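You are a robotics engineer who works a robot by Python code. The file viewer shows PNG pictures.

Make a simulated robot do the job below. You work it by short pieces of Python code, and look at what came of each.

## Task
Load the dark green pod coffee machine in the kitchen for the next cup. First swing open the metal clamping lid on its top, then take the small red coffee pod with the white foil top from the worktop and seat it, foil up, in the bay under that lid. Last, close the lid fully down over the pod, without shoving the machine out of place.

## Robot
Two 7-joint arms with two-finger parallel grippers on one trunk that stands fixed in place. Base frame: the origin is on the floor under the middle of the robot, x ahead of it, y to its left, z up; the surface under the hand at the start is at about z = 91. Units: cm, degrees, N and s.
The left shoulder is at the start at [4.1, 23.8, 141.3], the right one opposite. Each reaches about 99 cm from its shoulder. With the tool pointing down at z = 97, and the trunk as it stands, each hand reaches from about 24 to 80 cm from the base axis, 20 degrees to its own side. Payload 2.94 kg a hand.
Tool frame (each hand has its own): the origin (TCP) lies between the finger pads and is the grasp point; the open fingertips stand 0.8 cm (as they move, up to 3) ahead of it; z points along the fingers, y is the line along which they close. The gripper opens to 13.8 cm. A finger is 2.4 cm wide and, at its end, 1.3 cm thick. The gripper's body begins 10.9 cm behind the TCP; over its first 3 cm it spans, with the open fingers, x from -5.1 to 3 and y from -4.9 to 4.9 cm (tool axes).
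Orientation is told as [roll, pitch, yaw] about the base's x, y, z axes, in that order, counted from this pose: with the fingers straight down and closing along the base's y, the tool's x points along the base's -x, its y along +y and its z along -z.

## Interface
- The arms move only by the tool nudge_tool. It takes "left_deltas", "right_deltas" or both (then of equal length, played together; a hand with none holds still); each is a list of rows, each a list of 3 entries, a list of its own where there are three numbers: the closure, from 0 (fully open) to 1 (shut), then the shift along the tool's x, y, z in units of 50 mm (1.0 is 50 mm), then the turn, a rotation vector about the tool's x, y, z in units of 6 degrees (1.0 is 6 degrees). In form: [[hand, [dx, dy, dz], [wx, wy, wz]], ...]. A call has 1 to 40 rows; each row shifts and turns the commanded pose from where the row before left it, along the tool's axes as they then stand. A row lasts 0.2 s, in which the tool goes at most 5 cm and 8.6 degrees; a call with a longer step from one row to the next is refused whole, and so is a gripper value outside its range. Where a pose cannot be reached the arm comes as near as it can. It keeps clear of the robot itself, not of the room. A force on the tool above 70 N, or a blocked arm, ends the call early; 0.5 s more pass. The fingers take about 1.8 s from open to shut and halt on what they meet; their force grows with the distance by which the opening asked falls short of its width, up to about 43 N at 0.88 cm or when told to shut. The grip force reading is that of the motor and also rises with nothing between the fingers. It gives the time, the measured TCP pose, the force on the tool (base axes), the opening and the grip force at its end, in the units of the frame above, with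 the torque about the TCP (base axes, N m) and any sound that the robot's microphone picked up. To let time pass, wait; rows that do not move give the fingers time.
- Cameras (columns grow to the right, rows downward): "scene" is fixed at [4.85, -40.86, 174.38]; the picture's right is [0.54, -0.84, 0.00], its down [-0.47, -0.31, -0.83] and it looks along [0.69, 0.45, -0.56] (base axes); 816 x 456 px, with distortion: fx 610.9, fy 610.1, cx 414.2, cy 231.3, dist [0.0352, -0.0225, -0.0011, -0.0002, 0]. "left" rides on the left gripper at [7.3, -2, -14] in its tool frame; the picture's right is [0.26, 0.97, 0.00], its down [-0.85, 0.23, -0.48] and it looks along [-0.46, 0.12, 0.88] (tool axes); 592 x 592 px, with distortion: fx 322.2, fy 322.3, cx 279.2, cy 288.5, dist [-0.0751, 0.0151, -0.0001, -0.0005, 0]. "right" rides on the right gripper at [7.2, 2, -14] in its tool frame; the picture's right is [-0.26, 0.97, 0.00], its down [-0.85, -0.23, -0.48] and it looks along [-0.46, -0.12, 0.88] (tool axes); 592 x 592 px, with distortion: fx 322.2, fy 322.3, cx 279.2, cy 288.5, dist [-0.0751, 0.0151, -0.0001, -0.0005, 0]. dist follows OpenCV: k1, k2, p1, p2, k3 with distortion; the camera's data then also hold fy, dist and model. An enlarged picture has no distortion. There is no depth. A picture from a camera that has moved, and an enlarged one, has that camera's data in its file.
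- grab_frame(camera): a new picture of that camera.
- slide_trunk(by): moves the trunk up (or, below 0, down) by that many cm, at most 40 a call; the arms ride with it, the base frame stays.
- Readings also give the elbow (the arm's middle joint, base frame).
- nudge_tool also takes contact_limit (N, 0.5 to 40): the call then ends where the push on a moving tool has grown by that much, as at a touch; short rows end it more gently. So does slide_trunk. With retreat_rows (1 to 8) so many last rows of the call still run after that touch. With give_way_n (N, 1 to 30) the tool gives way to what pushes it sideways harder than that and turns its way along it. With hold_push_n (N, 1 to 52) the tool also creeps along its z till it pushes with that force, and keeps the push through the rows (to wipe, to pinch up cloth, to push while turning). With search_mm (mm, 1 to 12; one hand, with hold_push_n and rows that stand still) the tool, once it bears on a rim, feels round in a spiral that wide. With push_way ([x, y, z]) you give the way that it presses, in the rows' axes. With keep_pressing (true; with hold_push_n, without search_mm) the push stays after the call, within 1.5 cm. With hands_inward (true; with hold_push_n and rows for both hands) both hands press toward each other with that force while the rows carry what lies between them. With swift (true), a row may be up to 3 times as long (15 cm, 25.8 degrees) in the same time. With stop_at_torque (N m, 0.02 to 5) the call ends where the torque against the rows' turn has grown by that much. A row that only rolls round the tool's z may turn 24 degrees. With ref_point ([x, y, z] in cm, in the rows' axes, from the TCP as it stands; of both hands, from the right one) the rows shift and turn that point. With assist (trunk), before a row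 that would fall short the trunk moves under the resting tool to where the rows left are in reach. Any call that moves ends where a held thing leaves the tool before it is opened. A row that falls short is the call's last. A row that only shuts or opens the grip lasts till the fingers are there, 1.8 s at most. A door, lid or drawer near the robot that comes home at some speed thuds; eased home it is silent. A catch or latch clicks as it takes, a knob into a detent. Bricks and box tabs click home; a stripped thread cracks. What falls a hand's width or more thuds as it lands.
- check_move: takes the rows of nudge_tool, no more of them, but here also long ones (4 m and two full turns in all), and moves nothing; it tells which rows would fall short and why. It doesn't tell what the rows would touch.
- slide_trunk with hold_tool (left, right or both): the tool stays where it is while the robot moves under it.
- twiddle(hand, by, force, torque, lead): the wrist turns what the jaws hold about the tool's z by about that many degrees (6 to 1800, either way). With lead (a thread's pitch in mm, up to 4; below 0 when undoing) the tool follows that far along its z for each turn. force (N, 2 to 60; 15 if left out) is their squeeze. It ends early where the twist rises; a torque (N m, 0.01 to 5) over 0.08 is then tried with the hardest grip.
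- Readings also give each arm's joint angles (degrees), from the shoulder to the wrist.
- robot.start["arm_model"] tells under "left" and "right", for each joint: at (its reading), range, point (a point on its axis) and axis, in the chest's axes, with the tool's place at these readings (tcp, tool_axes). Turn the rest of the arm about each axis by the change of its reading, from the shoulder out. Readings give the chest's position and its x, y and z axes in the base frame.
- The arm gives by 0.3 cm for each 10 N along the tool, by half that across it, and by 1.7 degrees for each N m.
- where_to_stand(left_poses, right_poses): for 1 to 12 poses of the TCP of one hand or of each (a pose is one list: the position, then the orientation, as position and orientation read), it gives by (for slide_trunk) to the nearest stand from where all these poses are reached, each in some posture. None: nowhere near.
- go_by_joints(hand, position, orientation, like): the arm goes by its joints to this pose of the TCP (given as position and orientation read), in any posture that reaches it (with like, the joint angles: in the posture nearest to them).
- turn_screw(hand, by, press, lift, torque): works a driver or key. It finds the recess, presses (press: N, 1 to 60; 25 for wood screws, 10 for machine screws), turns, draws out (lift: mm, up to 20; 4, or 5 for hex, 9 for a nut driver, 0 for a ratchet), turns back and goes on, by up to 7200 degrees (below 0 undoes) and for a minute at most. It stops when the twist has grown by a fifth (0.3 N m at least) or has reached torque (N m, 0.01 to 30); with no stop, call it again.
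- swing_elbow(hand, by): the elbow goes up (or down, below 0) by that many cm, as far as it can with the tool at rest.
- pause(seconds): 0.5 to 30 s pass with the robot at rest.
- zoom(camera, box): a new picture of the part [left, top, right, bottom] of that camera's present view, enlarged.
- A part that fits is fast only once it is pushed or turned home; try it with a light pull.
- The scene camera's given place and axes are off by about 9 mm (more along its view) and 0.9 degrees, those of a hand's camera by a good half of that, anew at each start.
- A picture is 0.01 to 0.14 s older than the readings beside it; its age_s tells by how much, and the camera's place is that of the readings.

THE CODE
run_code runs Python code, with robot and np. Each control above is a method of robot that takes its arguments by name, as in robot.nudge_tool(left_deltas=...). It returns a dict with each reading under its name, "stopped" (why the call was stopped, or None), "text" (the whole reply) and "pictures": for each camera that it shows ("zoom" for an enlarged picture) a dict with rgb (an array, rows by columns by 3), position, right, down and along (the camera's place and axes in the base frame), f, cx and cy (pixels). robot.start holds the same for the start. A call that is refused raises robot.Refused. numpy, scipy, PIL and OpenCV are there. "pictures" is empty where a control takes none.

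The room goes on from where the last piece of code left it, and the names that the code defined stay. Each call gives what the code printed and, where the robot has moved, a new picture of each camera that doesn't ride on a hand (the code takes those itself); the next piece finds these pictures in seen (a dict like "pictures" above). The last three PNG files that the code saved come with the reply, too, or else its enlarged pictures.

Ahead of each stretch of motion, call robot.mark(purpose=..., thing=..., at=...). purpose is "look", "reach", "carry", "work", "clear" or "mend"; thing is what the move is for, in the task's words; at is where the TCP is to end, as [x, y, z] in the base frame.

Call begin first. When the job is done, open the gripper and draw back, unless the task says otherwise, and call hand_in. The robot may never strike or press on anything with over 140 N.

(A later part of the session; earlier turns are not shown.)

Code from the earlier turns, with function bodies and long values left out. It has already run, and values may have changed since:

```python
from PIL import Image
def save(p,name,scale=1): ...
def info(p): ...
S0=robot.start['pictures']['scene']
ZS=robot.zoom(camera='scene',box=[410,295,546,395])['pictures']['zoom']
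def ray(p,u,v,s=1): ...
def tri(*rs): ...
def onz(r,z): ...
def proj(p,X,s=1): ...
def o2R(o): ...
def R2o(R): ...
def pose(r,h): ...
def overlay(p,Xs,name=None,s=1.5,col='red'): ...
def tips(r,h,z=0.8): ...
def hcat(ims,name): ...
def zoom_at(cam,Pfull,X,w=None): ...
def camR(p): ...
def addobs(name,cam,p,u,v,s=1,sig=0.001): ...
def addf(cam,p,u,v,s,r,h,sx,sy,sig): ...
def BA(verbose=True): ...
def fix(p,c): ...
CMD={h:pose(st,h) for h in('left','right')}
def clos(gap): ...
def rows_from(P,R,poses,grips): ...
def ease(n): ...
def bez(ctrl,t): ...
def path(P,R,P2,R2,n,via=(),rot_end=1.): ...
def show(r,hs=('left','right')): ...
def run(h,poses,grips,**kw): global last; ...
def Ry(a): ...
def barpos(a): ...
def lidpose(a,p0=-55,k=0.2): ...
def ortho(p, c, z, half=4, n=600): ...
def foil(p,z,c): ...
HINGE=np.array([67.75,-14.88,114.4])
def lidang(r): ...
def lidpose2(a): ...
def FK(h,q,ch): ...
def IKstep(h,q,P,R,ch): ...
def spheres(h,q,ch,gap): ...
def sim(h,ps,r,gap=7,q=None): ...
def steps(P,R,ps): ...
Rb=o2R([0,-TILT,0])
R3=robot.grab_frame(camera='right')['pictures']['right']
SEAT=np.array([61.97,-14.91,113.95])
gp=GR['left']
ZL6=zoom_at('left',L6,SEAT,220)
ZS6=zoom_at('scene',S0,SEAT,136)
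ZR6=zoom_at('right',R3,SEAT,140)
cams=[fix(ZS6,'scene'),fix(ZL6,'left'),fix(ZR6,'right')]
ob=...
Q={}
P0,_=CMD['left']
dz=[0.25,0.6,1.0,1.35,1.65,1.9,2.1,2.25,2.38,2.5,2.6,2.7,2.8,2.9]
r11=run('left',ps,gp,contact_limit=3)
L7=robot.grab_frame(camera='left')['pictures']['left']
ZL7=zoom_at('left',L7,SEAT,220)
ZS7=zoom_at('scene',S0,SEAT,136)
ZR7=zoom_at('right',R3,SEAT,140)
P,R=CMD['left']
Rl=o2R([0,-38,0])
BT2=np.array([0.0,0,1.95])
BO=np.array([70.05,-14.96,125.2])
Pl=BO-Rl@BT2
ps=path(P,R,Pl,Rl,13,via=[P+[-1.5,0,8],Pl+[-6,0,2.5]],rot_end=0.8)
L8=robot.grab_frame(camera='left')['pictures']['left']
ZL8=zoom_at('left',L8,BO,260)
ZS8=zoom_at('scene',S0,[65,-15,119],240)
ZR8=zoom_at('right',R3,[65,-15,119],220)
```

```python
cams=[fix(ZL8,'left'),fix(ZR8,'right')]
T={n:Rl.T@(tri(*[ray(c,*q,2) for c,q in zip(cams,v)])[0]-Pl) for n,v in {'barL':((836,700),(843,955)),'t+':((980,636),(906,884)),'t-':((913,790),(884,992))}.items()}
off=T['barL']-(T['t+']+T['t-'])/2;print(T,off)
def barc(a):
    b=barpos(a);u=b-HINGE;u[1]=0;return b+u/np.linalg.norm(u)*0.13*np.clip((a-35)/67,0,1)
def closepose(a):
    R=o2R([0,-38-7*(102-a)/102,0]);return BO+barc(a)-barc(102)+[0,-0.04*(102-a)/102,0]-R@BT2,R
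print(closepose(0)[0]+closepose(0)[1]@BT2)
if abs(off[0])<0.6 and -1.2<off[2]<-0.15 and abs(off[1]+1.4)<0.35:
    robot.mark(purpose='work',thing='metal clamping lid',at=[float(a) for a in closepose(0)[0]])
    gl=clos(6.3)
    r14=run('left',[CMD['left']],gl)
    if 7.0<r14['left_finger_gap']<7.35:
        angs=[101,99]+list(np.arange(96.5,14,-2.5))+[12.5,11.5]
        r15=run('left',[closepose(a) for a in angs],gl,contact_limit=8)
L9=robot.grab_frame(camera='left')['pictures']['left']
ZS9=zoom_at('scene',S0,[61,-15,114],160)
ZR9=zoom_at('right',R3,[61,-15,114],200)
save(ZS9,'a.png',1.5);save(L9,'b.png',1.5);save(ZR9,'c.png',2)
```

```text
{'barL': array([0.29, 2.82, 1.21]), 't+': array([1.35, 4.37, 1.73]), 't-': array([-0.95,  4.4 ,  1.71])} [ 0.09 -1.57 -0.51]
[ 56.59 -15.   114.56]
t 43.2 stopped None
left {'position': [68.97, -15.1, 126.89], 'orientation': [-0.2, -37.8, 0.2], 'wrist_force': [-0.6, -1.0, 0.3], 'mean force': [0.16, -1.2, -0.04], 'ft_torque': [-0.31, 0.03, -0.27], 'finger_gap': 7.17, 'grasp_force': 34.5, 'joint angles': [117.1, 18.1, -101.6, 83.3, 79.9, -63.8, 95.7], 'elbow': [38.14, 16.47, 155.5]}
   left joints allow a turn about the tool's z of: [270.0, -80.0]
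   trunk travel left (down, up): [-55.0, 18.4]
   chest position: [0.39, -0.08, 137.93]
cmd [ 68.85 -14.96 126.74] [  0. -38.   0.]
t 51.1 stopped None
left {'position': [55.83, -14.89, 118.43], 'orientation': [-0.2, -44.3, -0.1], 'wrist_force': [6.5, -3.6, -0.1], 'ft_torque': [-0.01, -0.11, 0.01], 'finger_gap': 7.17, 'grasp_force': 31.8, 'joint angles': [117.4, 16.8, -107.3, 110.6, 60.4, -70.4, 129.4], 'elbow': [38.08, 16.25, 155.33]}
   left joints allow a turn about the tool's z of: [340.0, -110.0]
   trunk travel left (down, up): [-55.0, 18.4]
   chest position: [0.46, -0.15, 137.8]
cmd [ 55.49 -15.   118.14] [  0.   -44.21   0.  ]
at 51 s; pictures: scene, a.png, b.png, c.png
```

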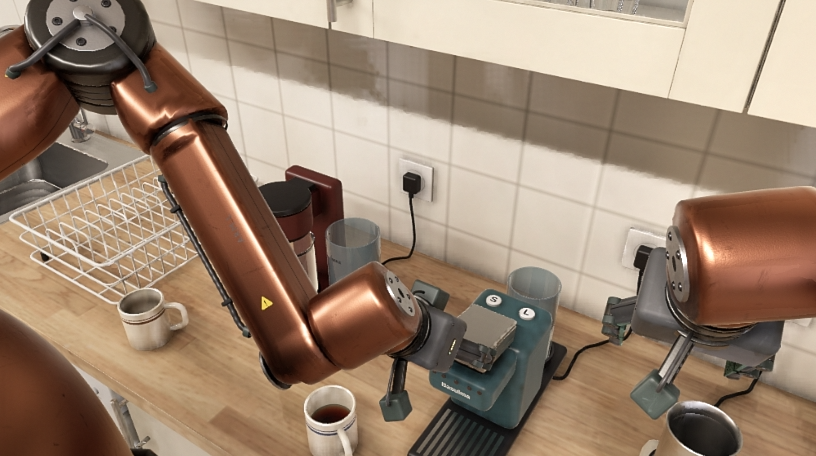

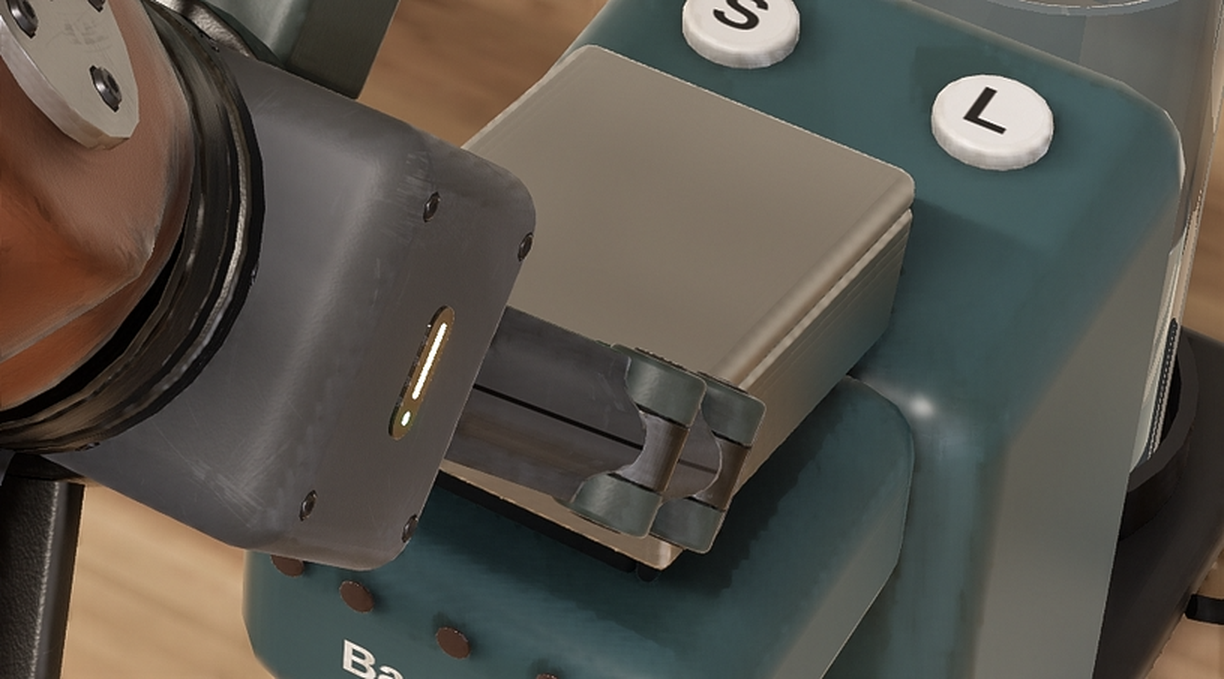

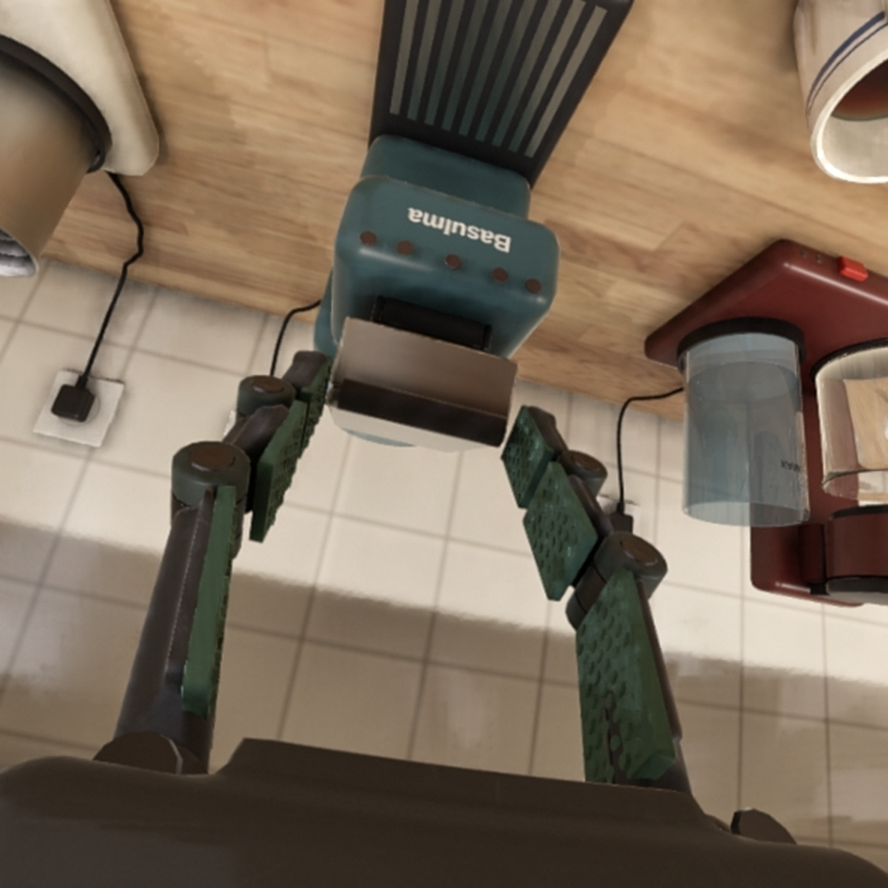

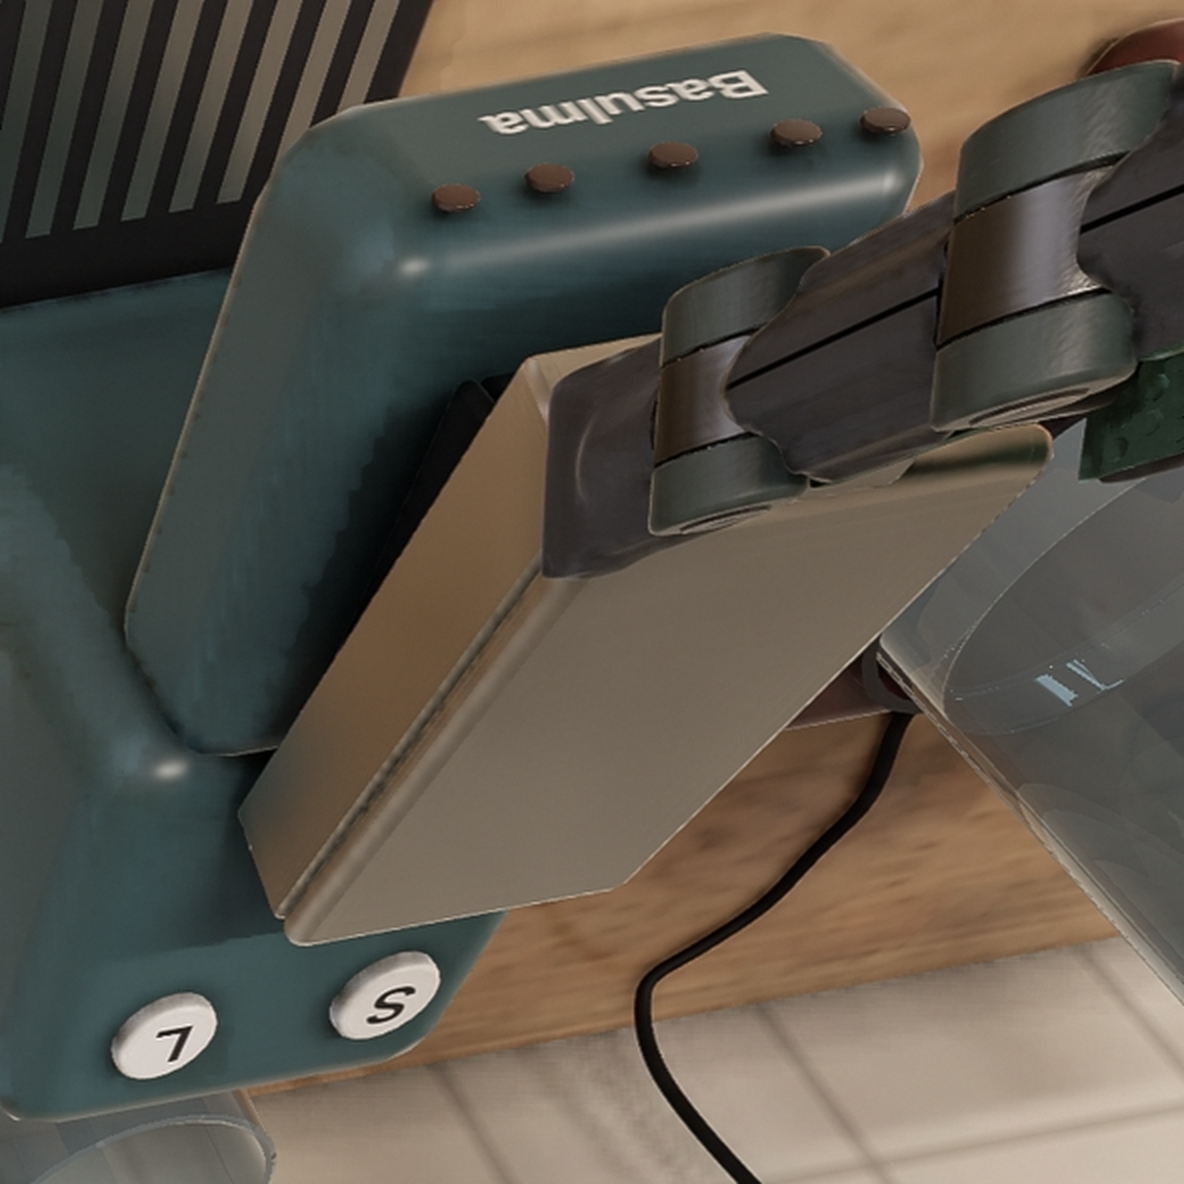

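```python
angs=[10.5,9,7.5,6,4.5,3.2,2,1,0.2,-0.5,-1.1,-1.7,-2.3,-2.9,-3.5]
ps=[(closepose(a)[0]+np.array([0.22,-0.08,0])*min(1,(i+1)/3),closepose(a)[1]) for i,a in enumerate(angs)]
robot.mark(purpose='work',thing='metal clamping lid',at=[float(a) for a in ps[9][0]])
r16=run('left',ps,gl,contact_limit=13)
L10=robot.grab_frame(camera='left')['pictures']['left']
ZL10=zoom_at('left',L10,[58,-15,112.5],220)
ZS10=robot.zoom(camera='scene',box=[410,295,546,395])['pictures']['zoom']
ZR10=zoom_at('right',R3,[61,-15,114],200)
save(ZS10,'a.png',1.5);save(ZL10,'b.png',2);save(ZR10,'c.png',2)
```

```text
t 54.3 stopped None
left {'position': [55.49, -14.94, 116.03], 'orientation': [-0.1, -45.6, 0.0], 'wrist_force': [0.3, -0.5, 10.2], 'ft_torque': [-0.18, -0.11, -0.34], 'finger_gap': 7.17, 'grasp_force': 34.1, 'joint angles': [115.7, 14.6, -109.6, 110.2, 56.9, -71.0, 132.7], 'elbow': [38.39, 14.87, 153.63]}
   left joints allow a turn about the tool's z of: [350.0, -110.0]
   trunk travel left (down, up): [-55.0, 18.4]
   chest position: [0.29, -0.04, 137.93]
   heard: thud
cmd [ 55.44 -15.08 115.26] [  0.   -45.24   0.  ]
at 54 s; pictures: scene, a.png, b.png, c.png
```

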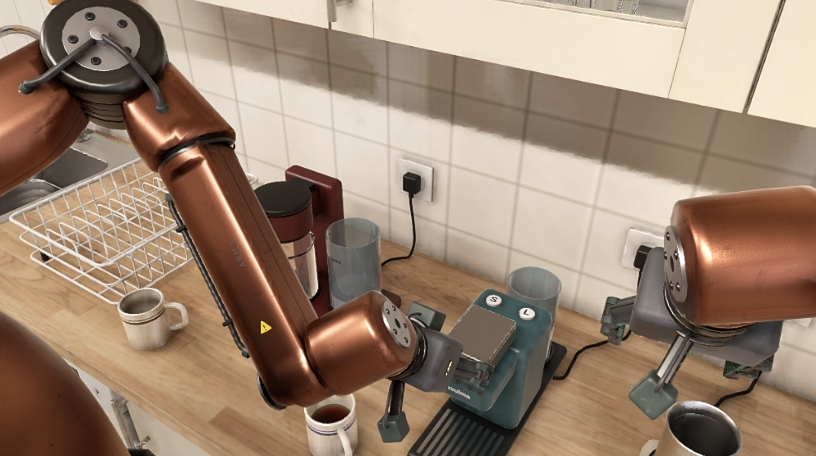

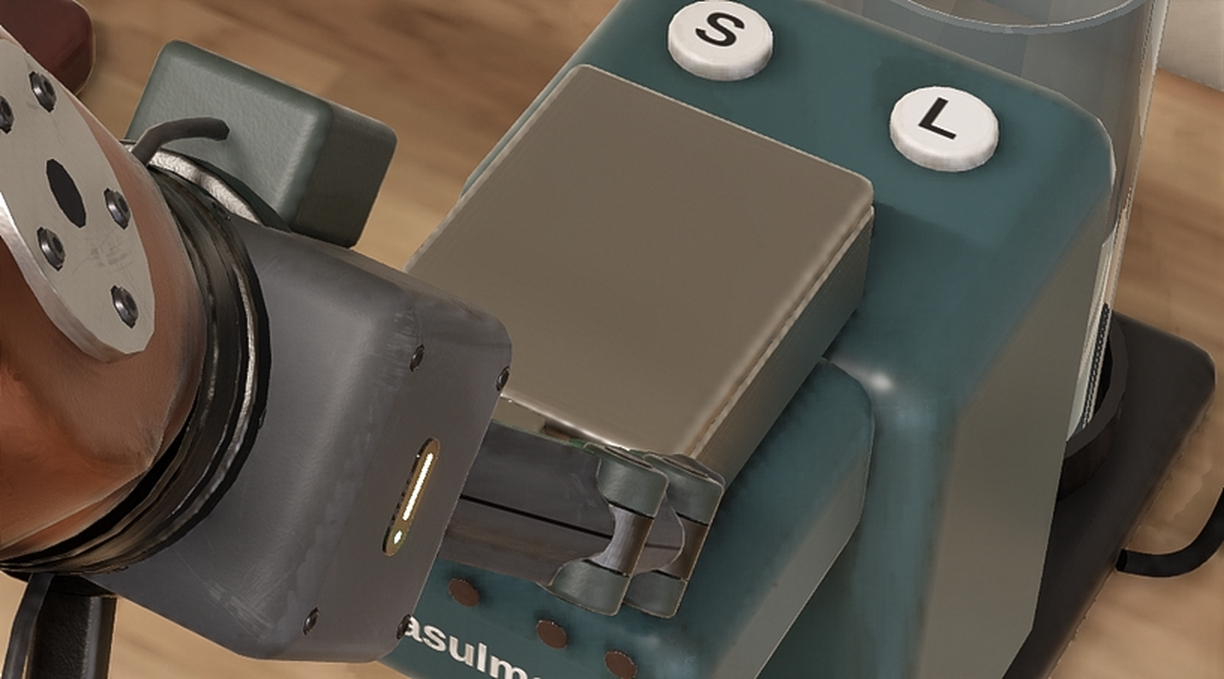

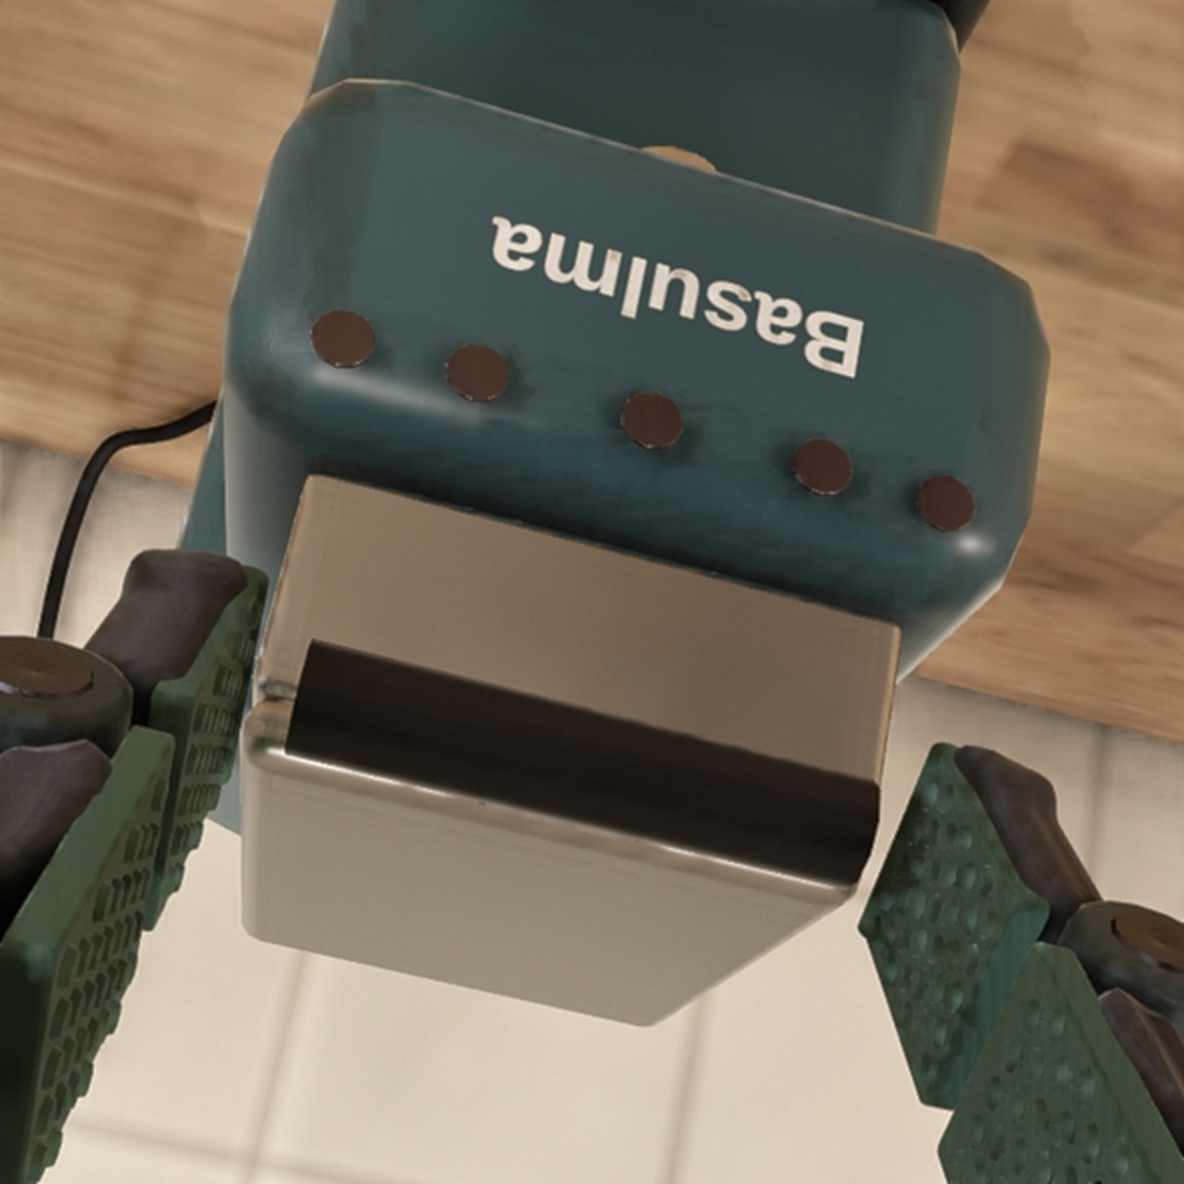

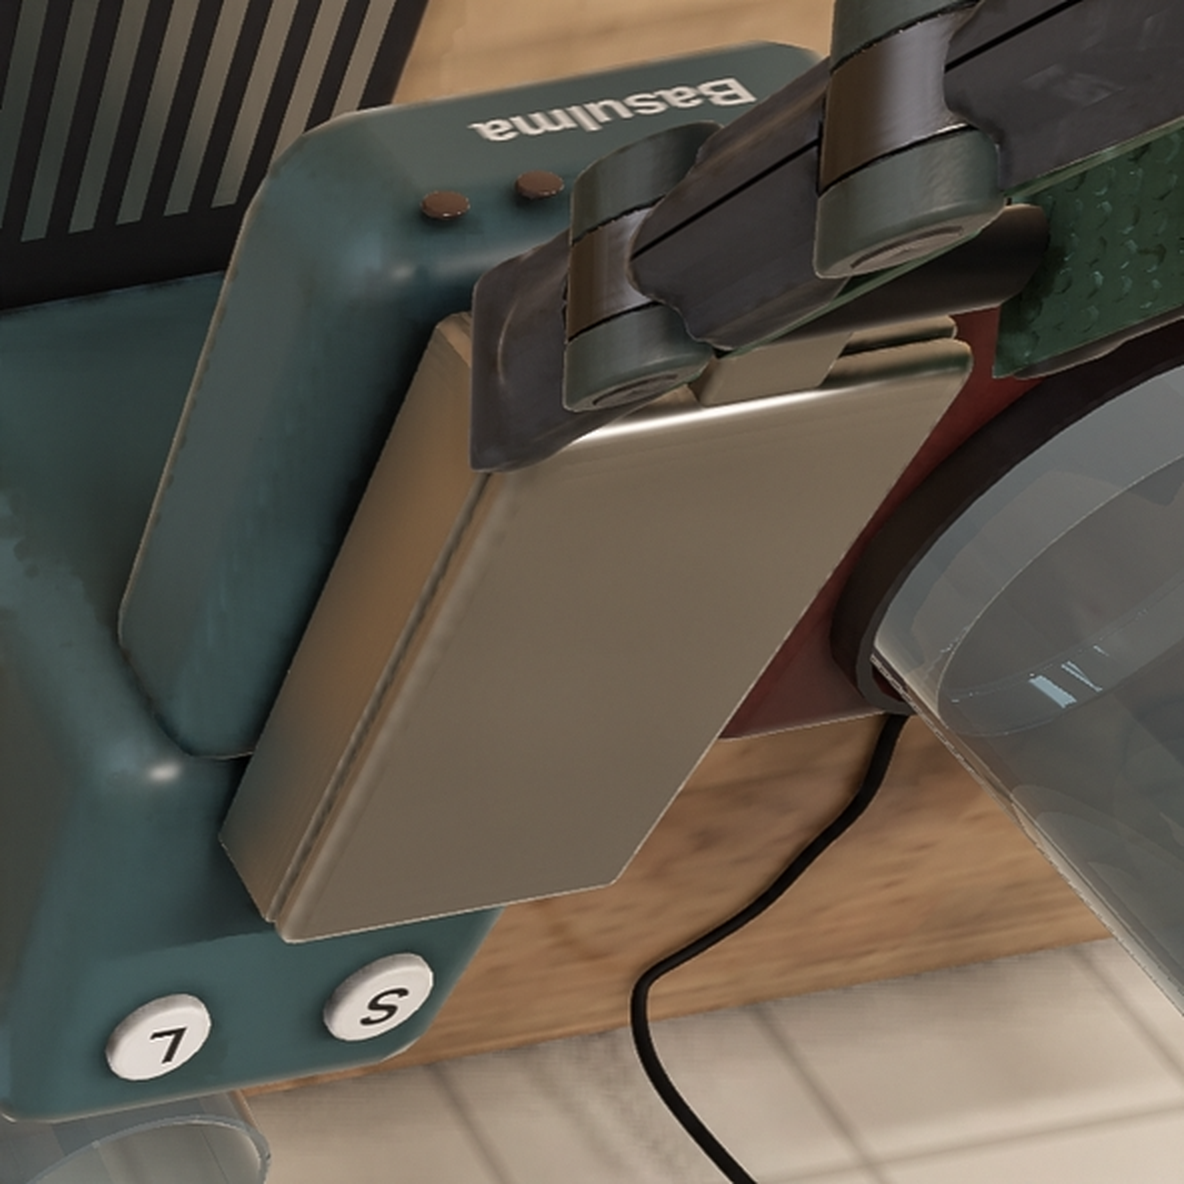

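```python
P,R=CMD['left'];P1=P+[0,0,0.55];Pe=np.array([46.5,-9,127.])
ps=path(P1,R,Pe,o2R([0,-35,0]),9,via=[P1-7*R[:,2]])
print(robot.check_move(left_deltas=rows_from(P,R,[(P1,R)]+ps,[0.3]*10))['text'])
robot.mark(purpose='clear',thing='metal clamping lid',at=[float(a) for a in Pe])
r17=run('left',[(P1,R),(P1,R)]+ps,[clos(7.0),clos(9.2)]+[clos(min(13.8,9.2+0.6*(i+1))) for i in range(9)])
ZS11=robot.zoom(camera='scene',box=[410,295,546,395])['pictures']['zoom']
hcat([Image.fromarray(ZS['rgb']),Image.fromarray(ZS11['rgb'])],'a.png')
save(robot.grab_frame(camera='left')['pictures']['left'],'b.png',1.5)
ZR11=zoom_at('right',R3,[61,-15,114],200);save(ZR11,'c.png',2)
```

```text
every row is in reach
t 57.3 stopped None
left {'position': [46.45, -8.89, 127.11], 'orientation': [-0.1, -35.1, 0.1], 'wrist_force': [0.2, 1.1, -0.3], 'ft_torque': [0.0, -0.01, -0.02], 'finger_gap': 13.78, 'grasp_force': 0.1, 'joint angles': [126.0, 31.7, -96.1, 128.2, 79.4, -72.9, 125.4], 'elbow': [34.37, 23.7, 163.19]}
   left joints allow a turn about the tool's z of: [300.0, -50.0]
   trunk travel left (down, up): [-55.0, 18.4]
   chest position: [0.4, -0.09, 137.91]
cmd [ 46.5  -9.  127. ] [  0. -35.   0.]
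at 57 s; pictures: scene, a.png, b.png, c.png
```

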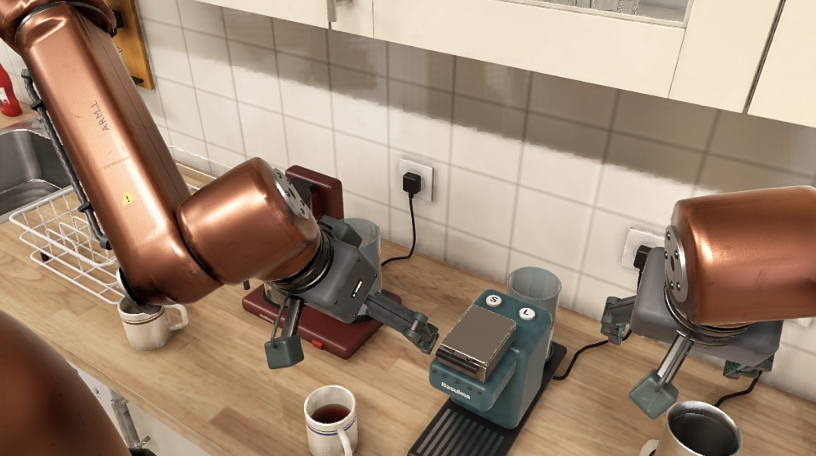

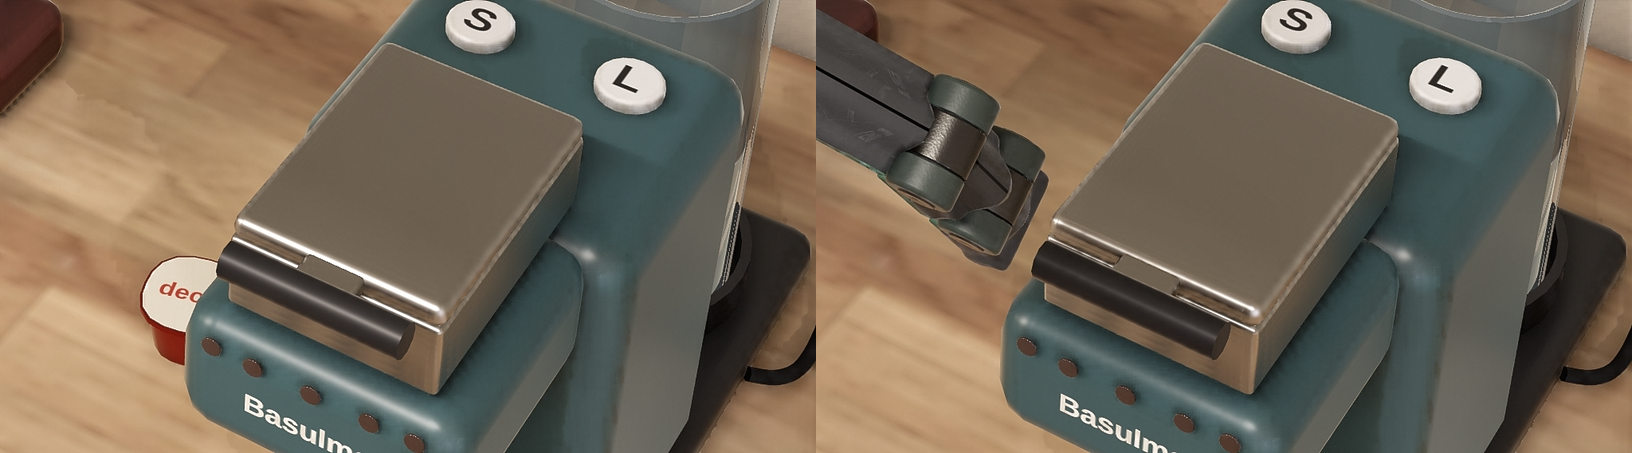

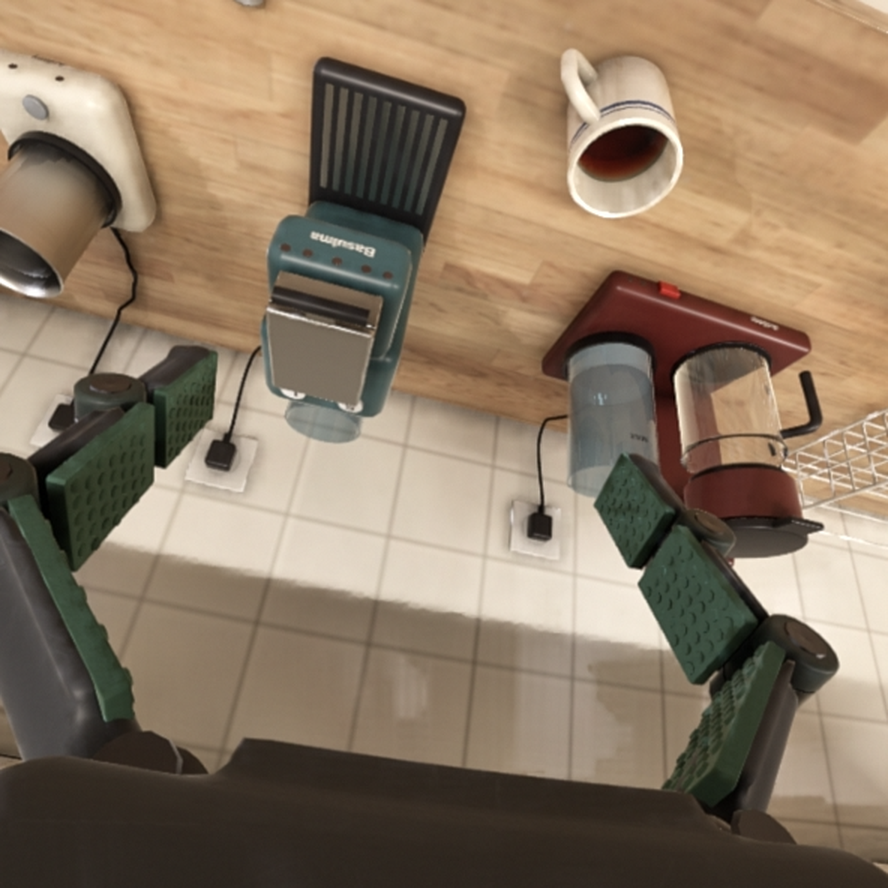

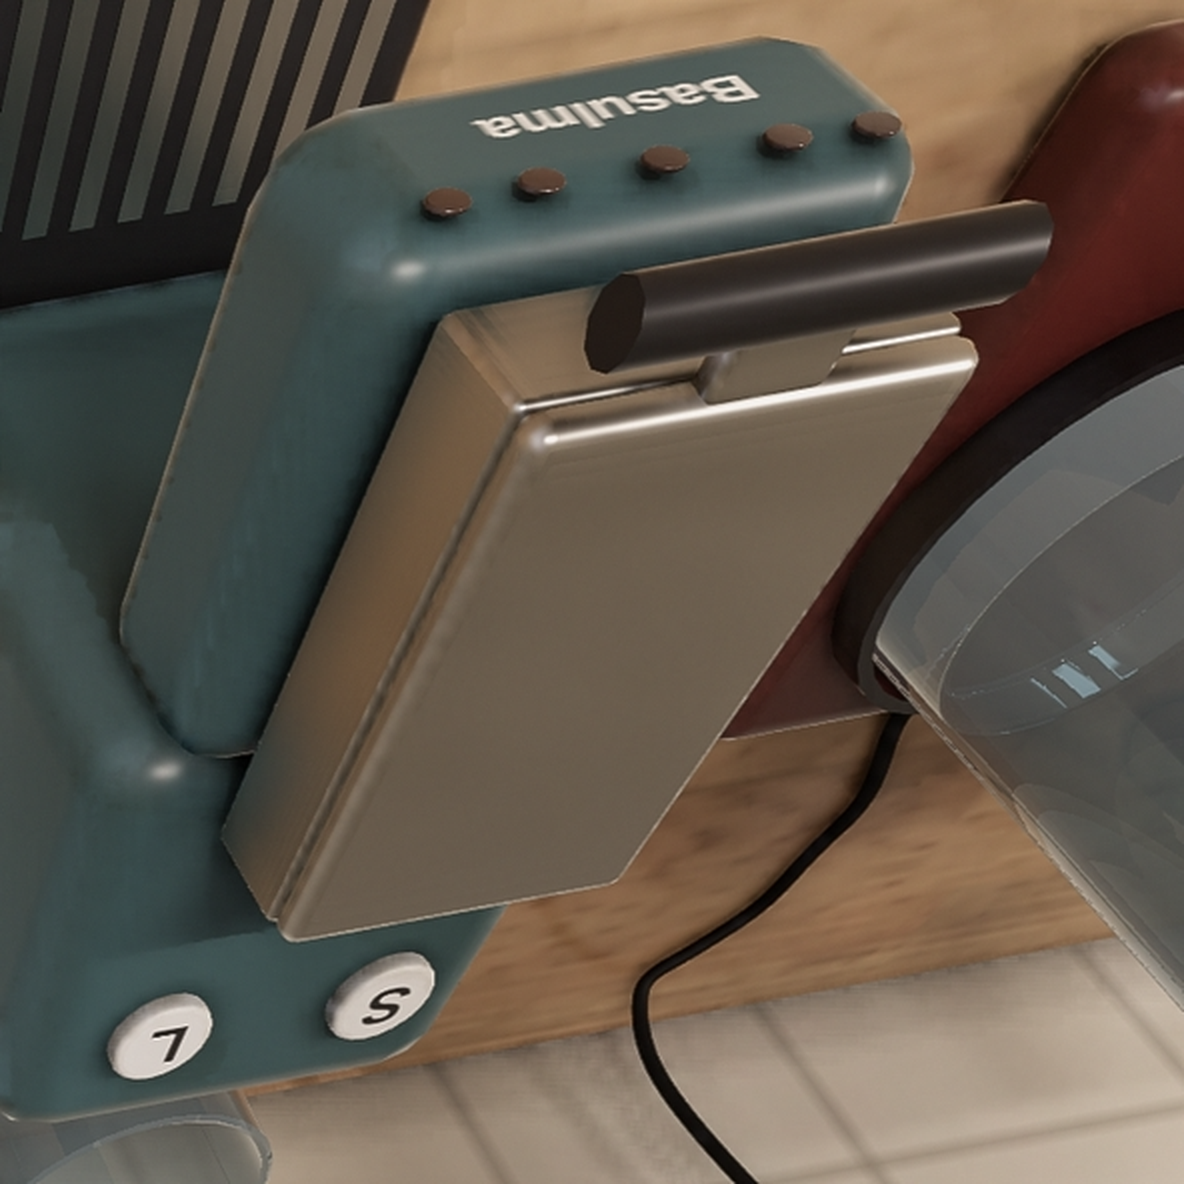

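Request:
hand_in()

```text
Handed in.
```

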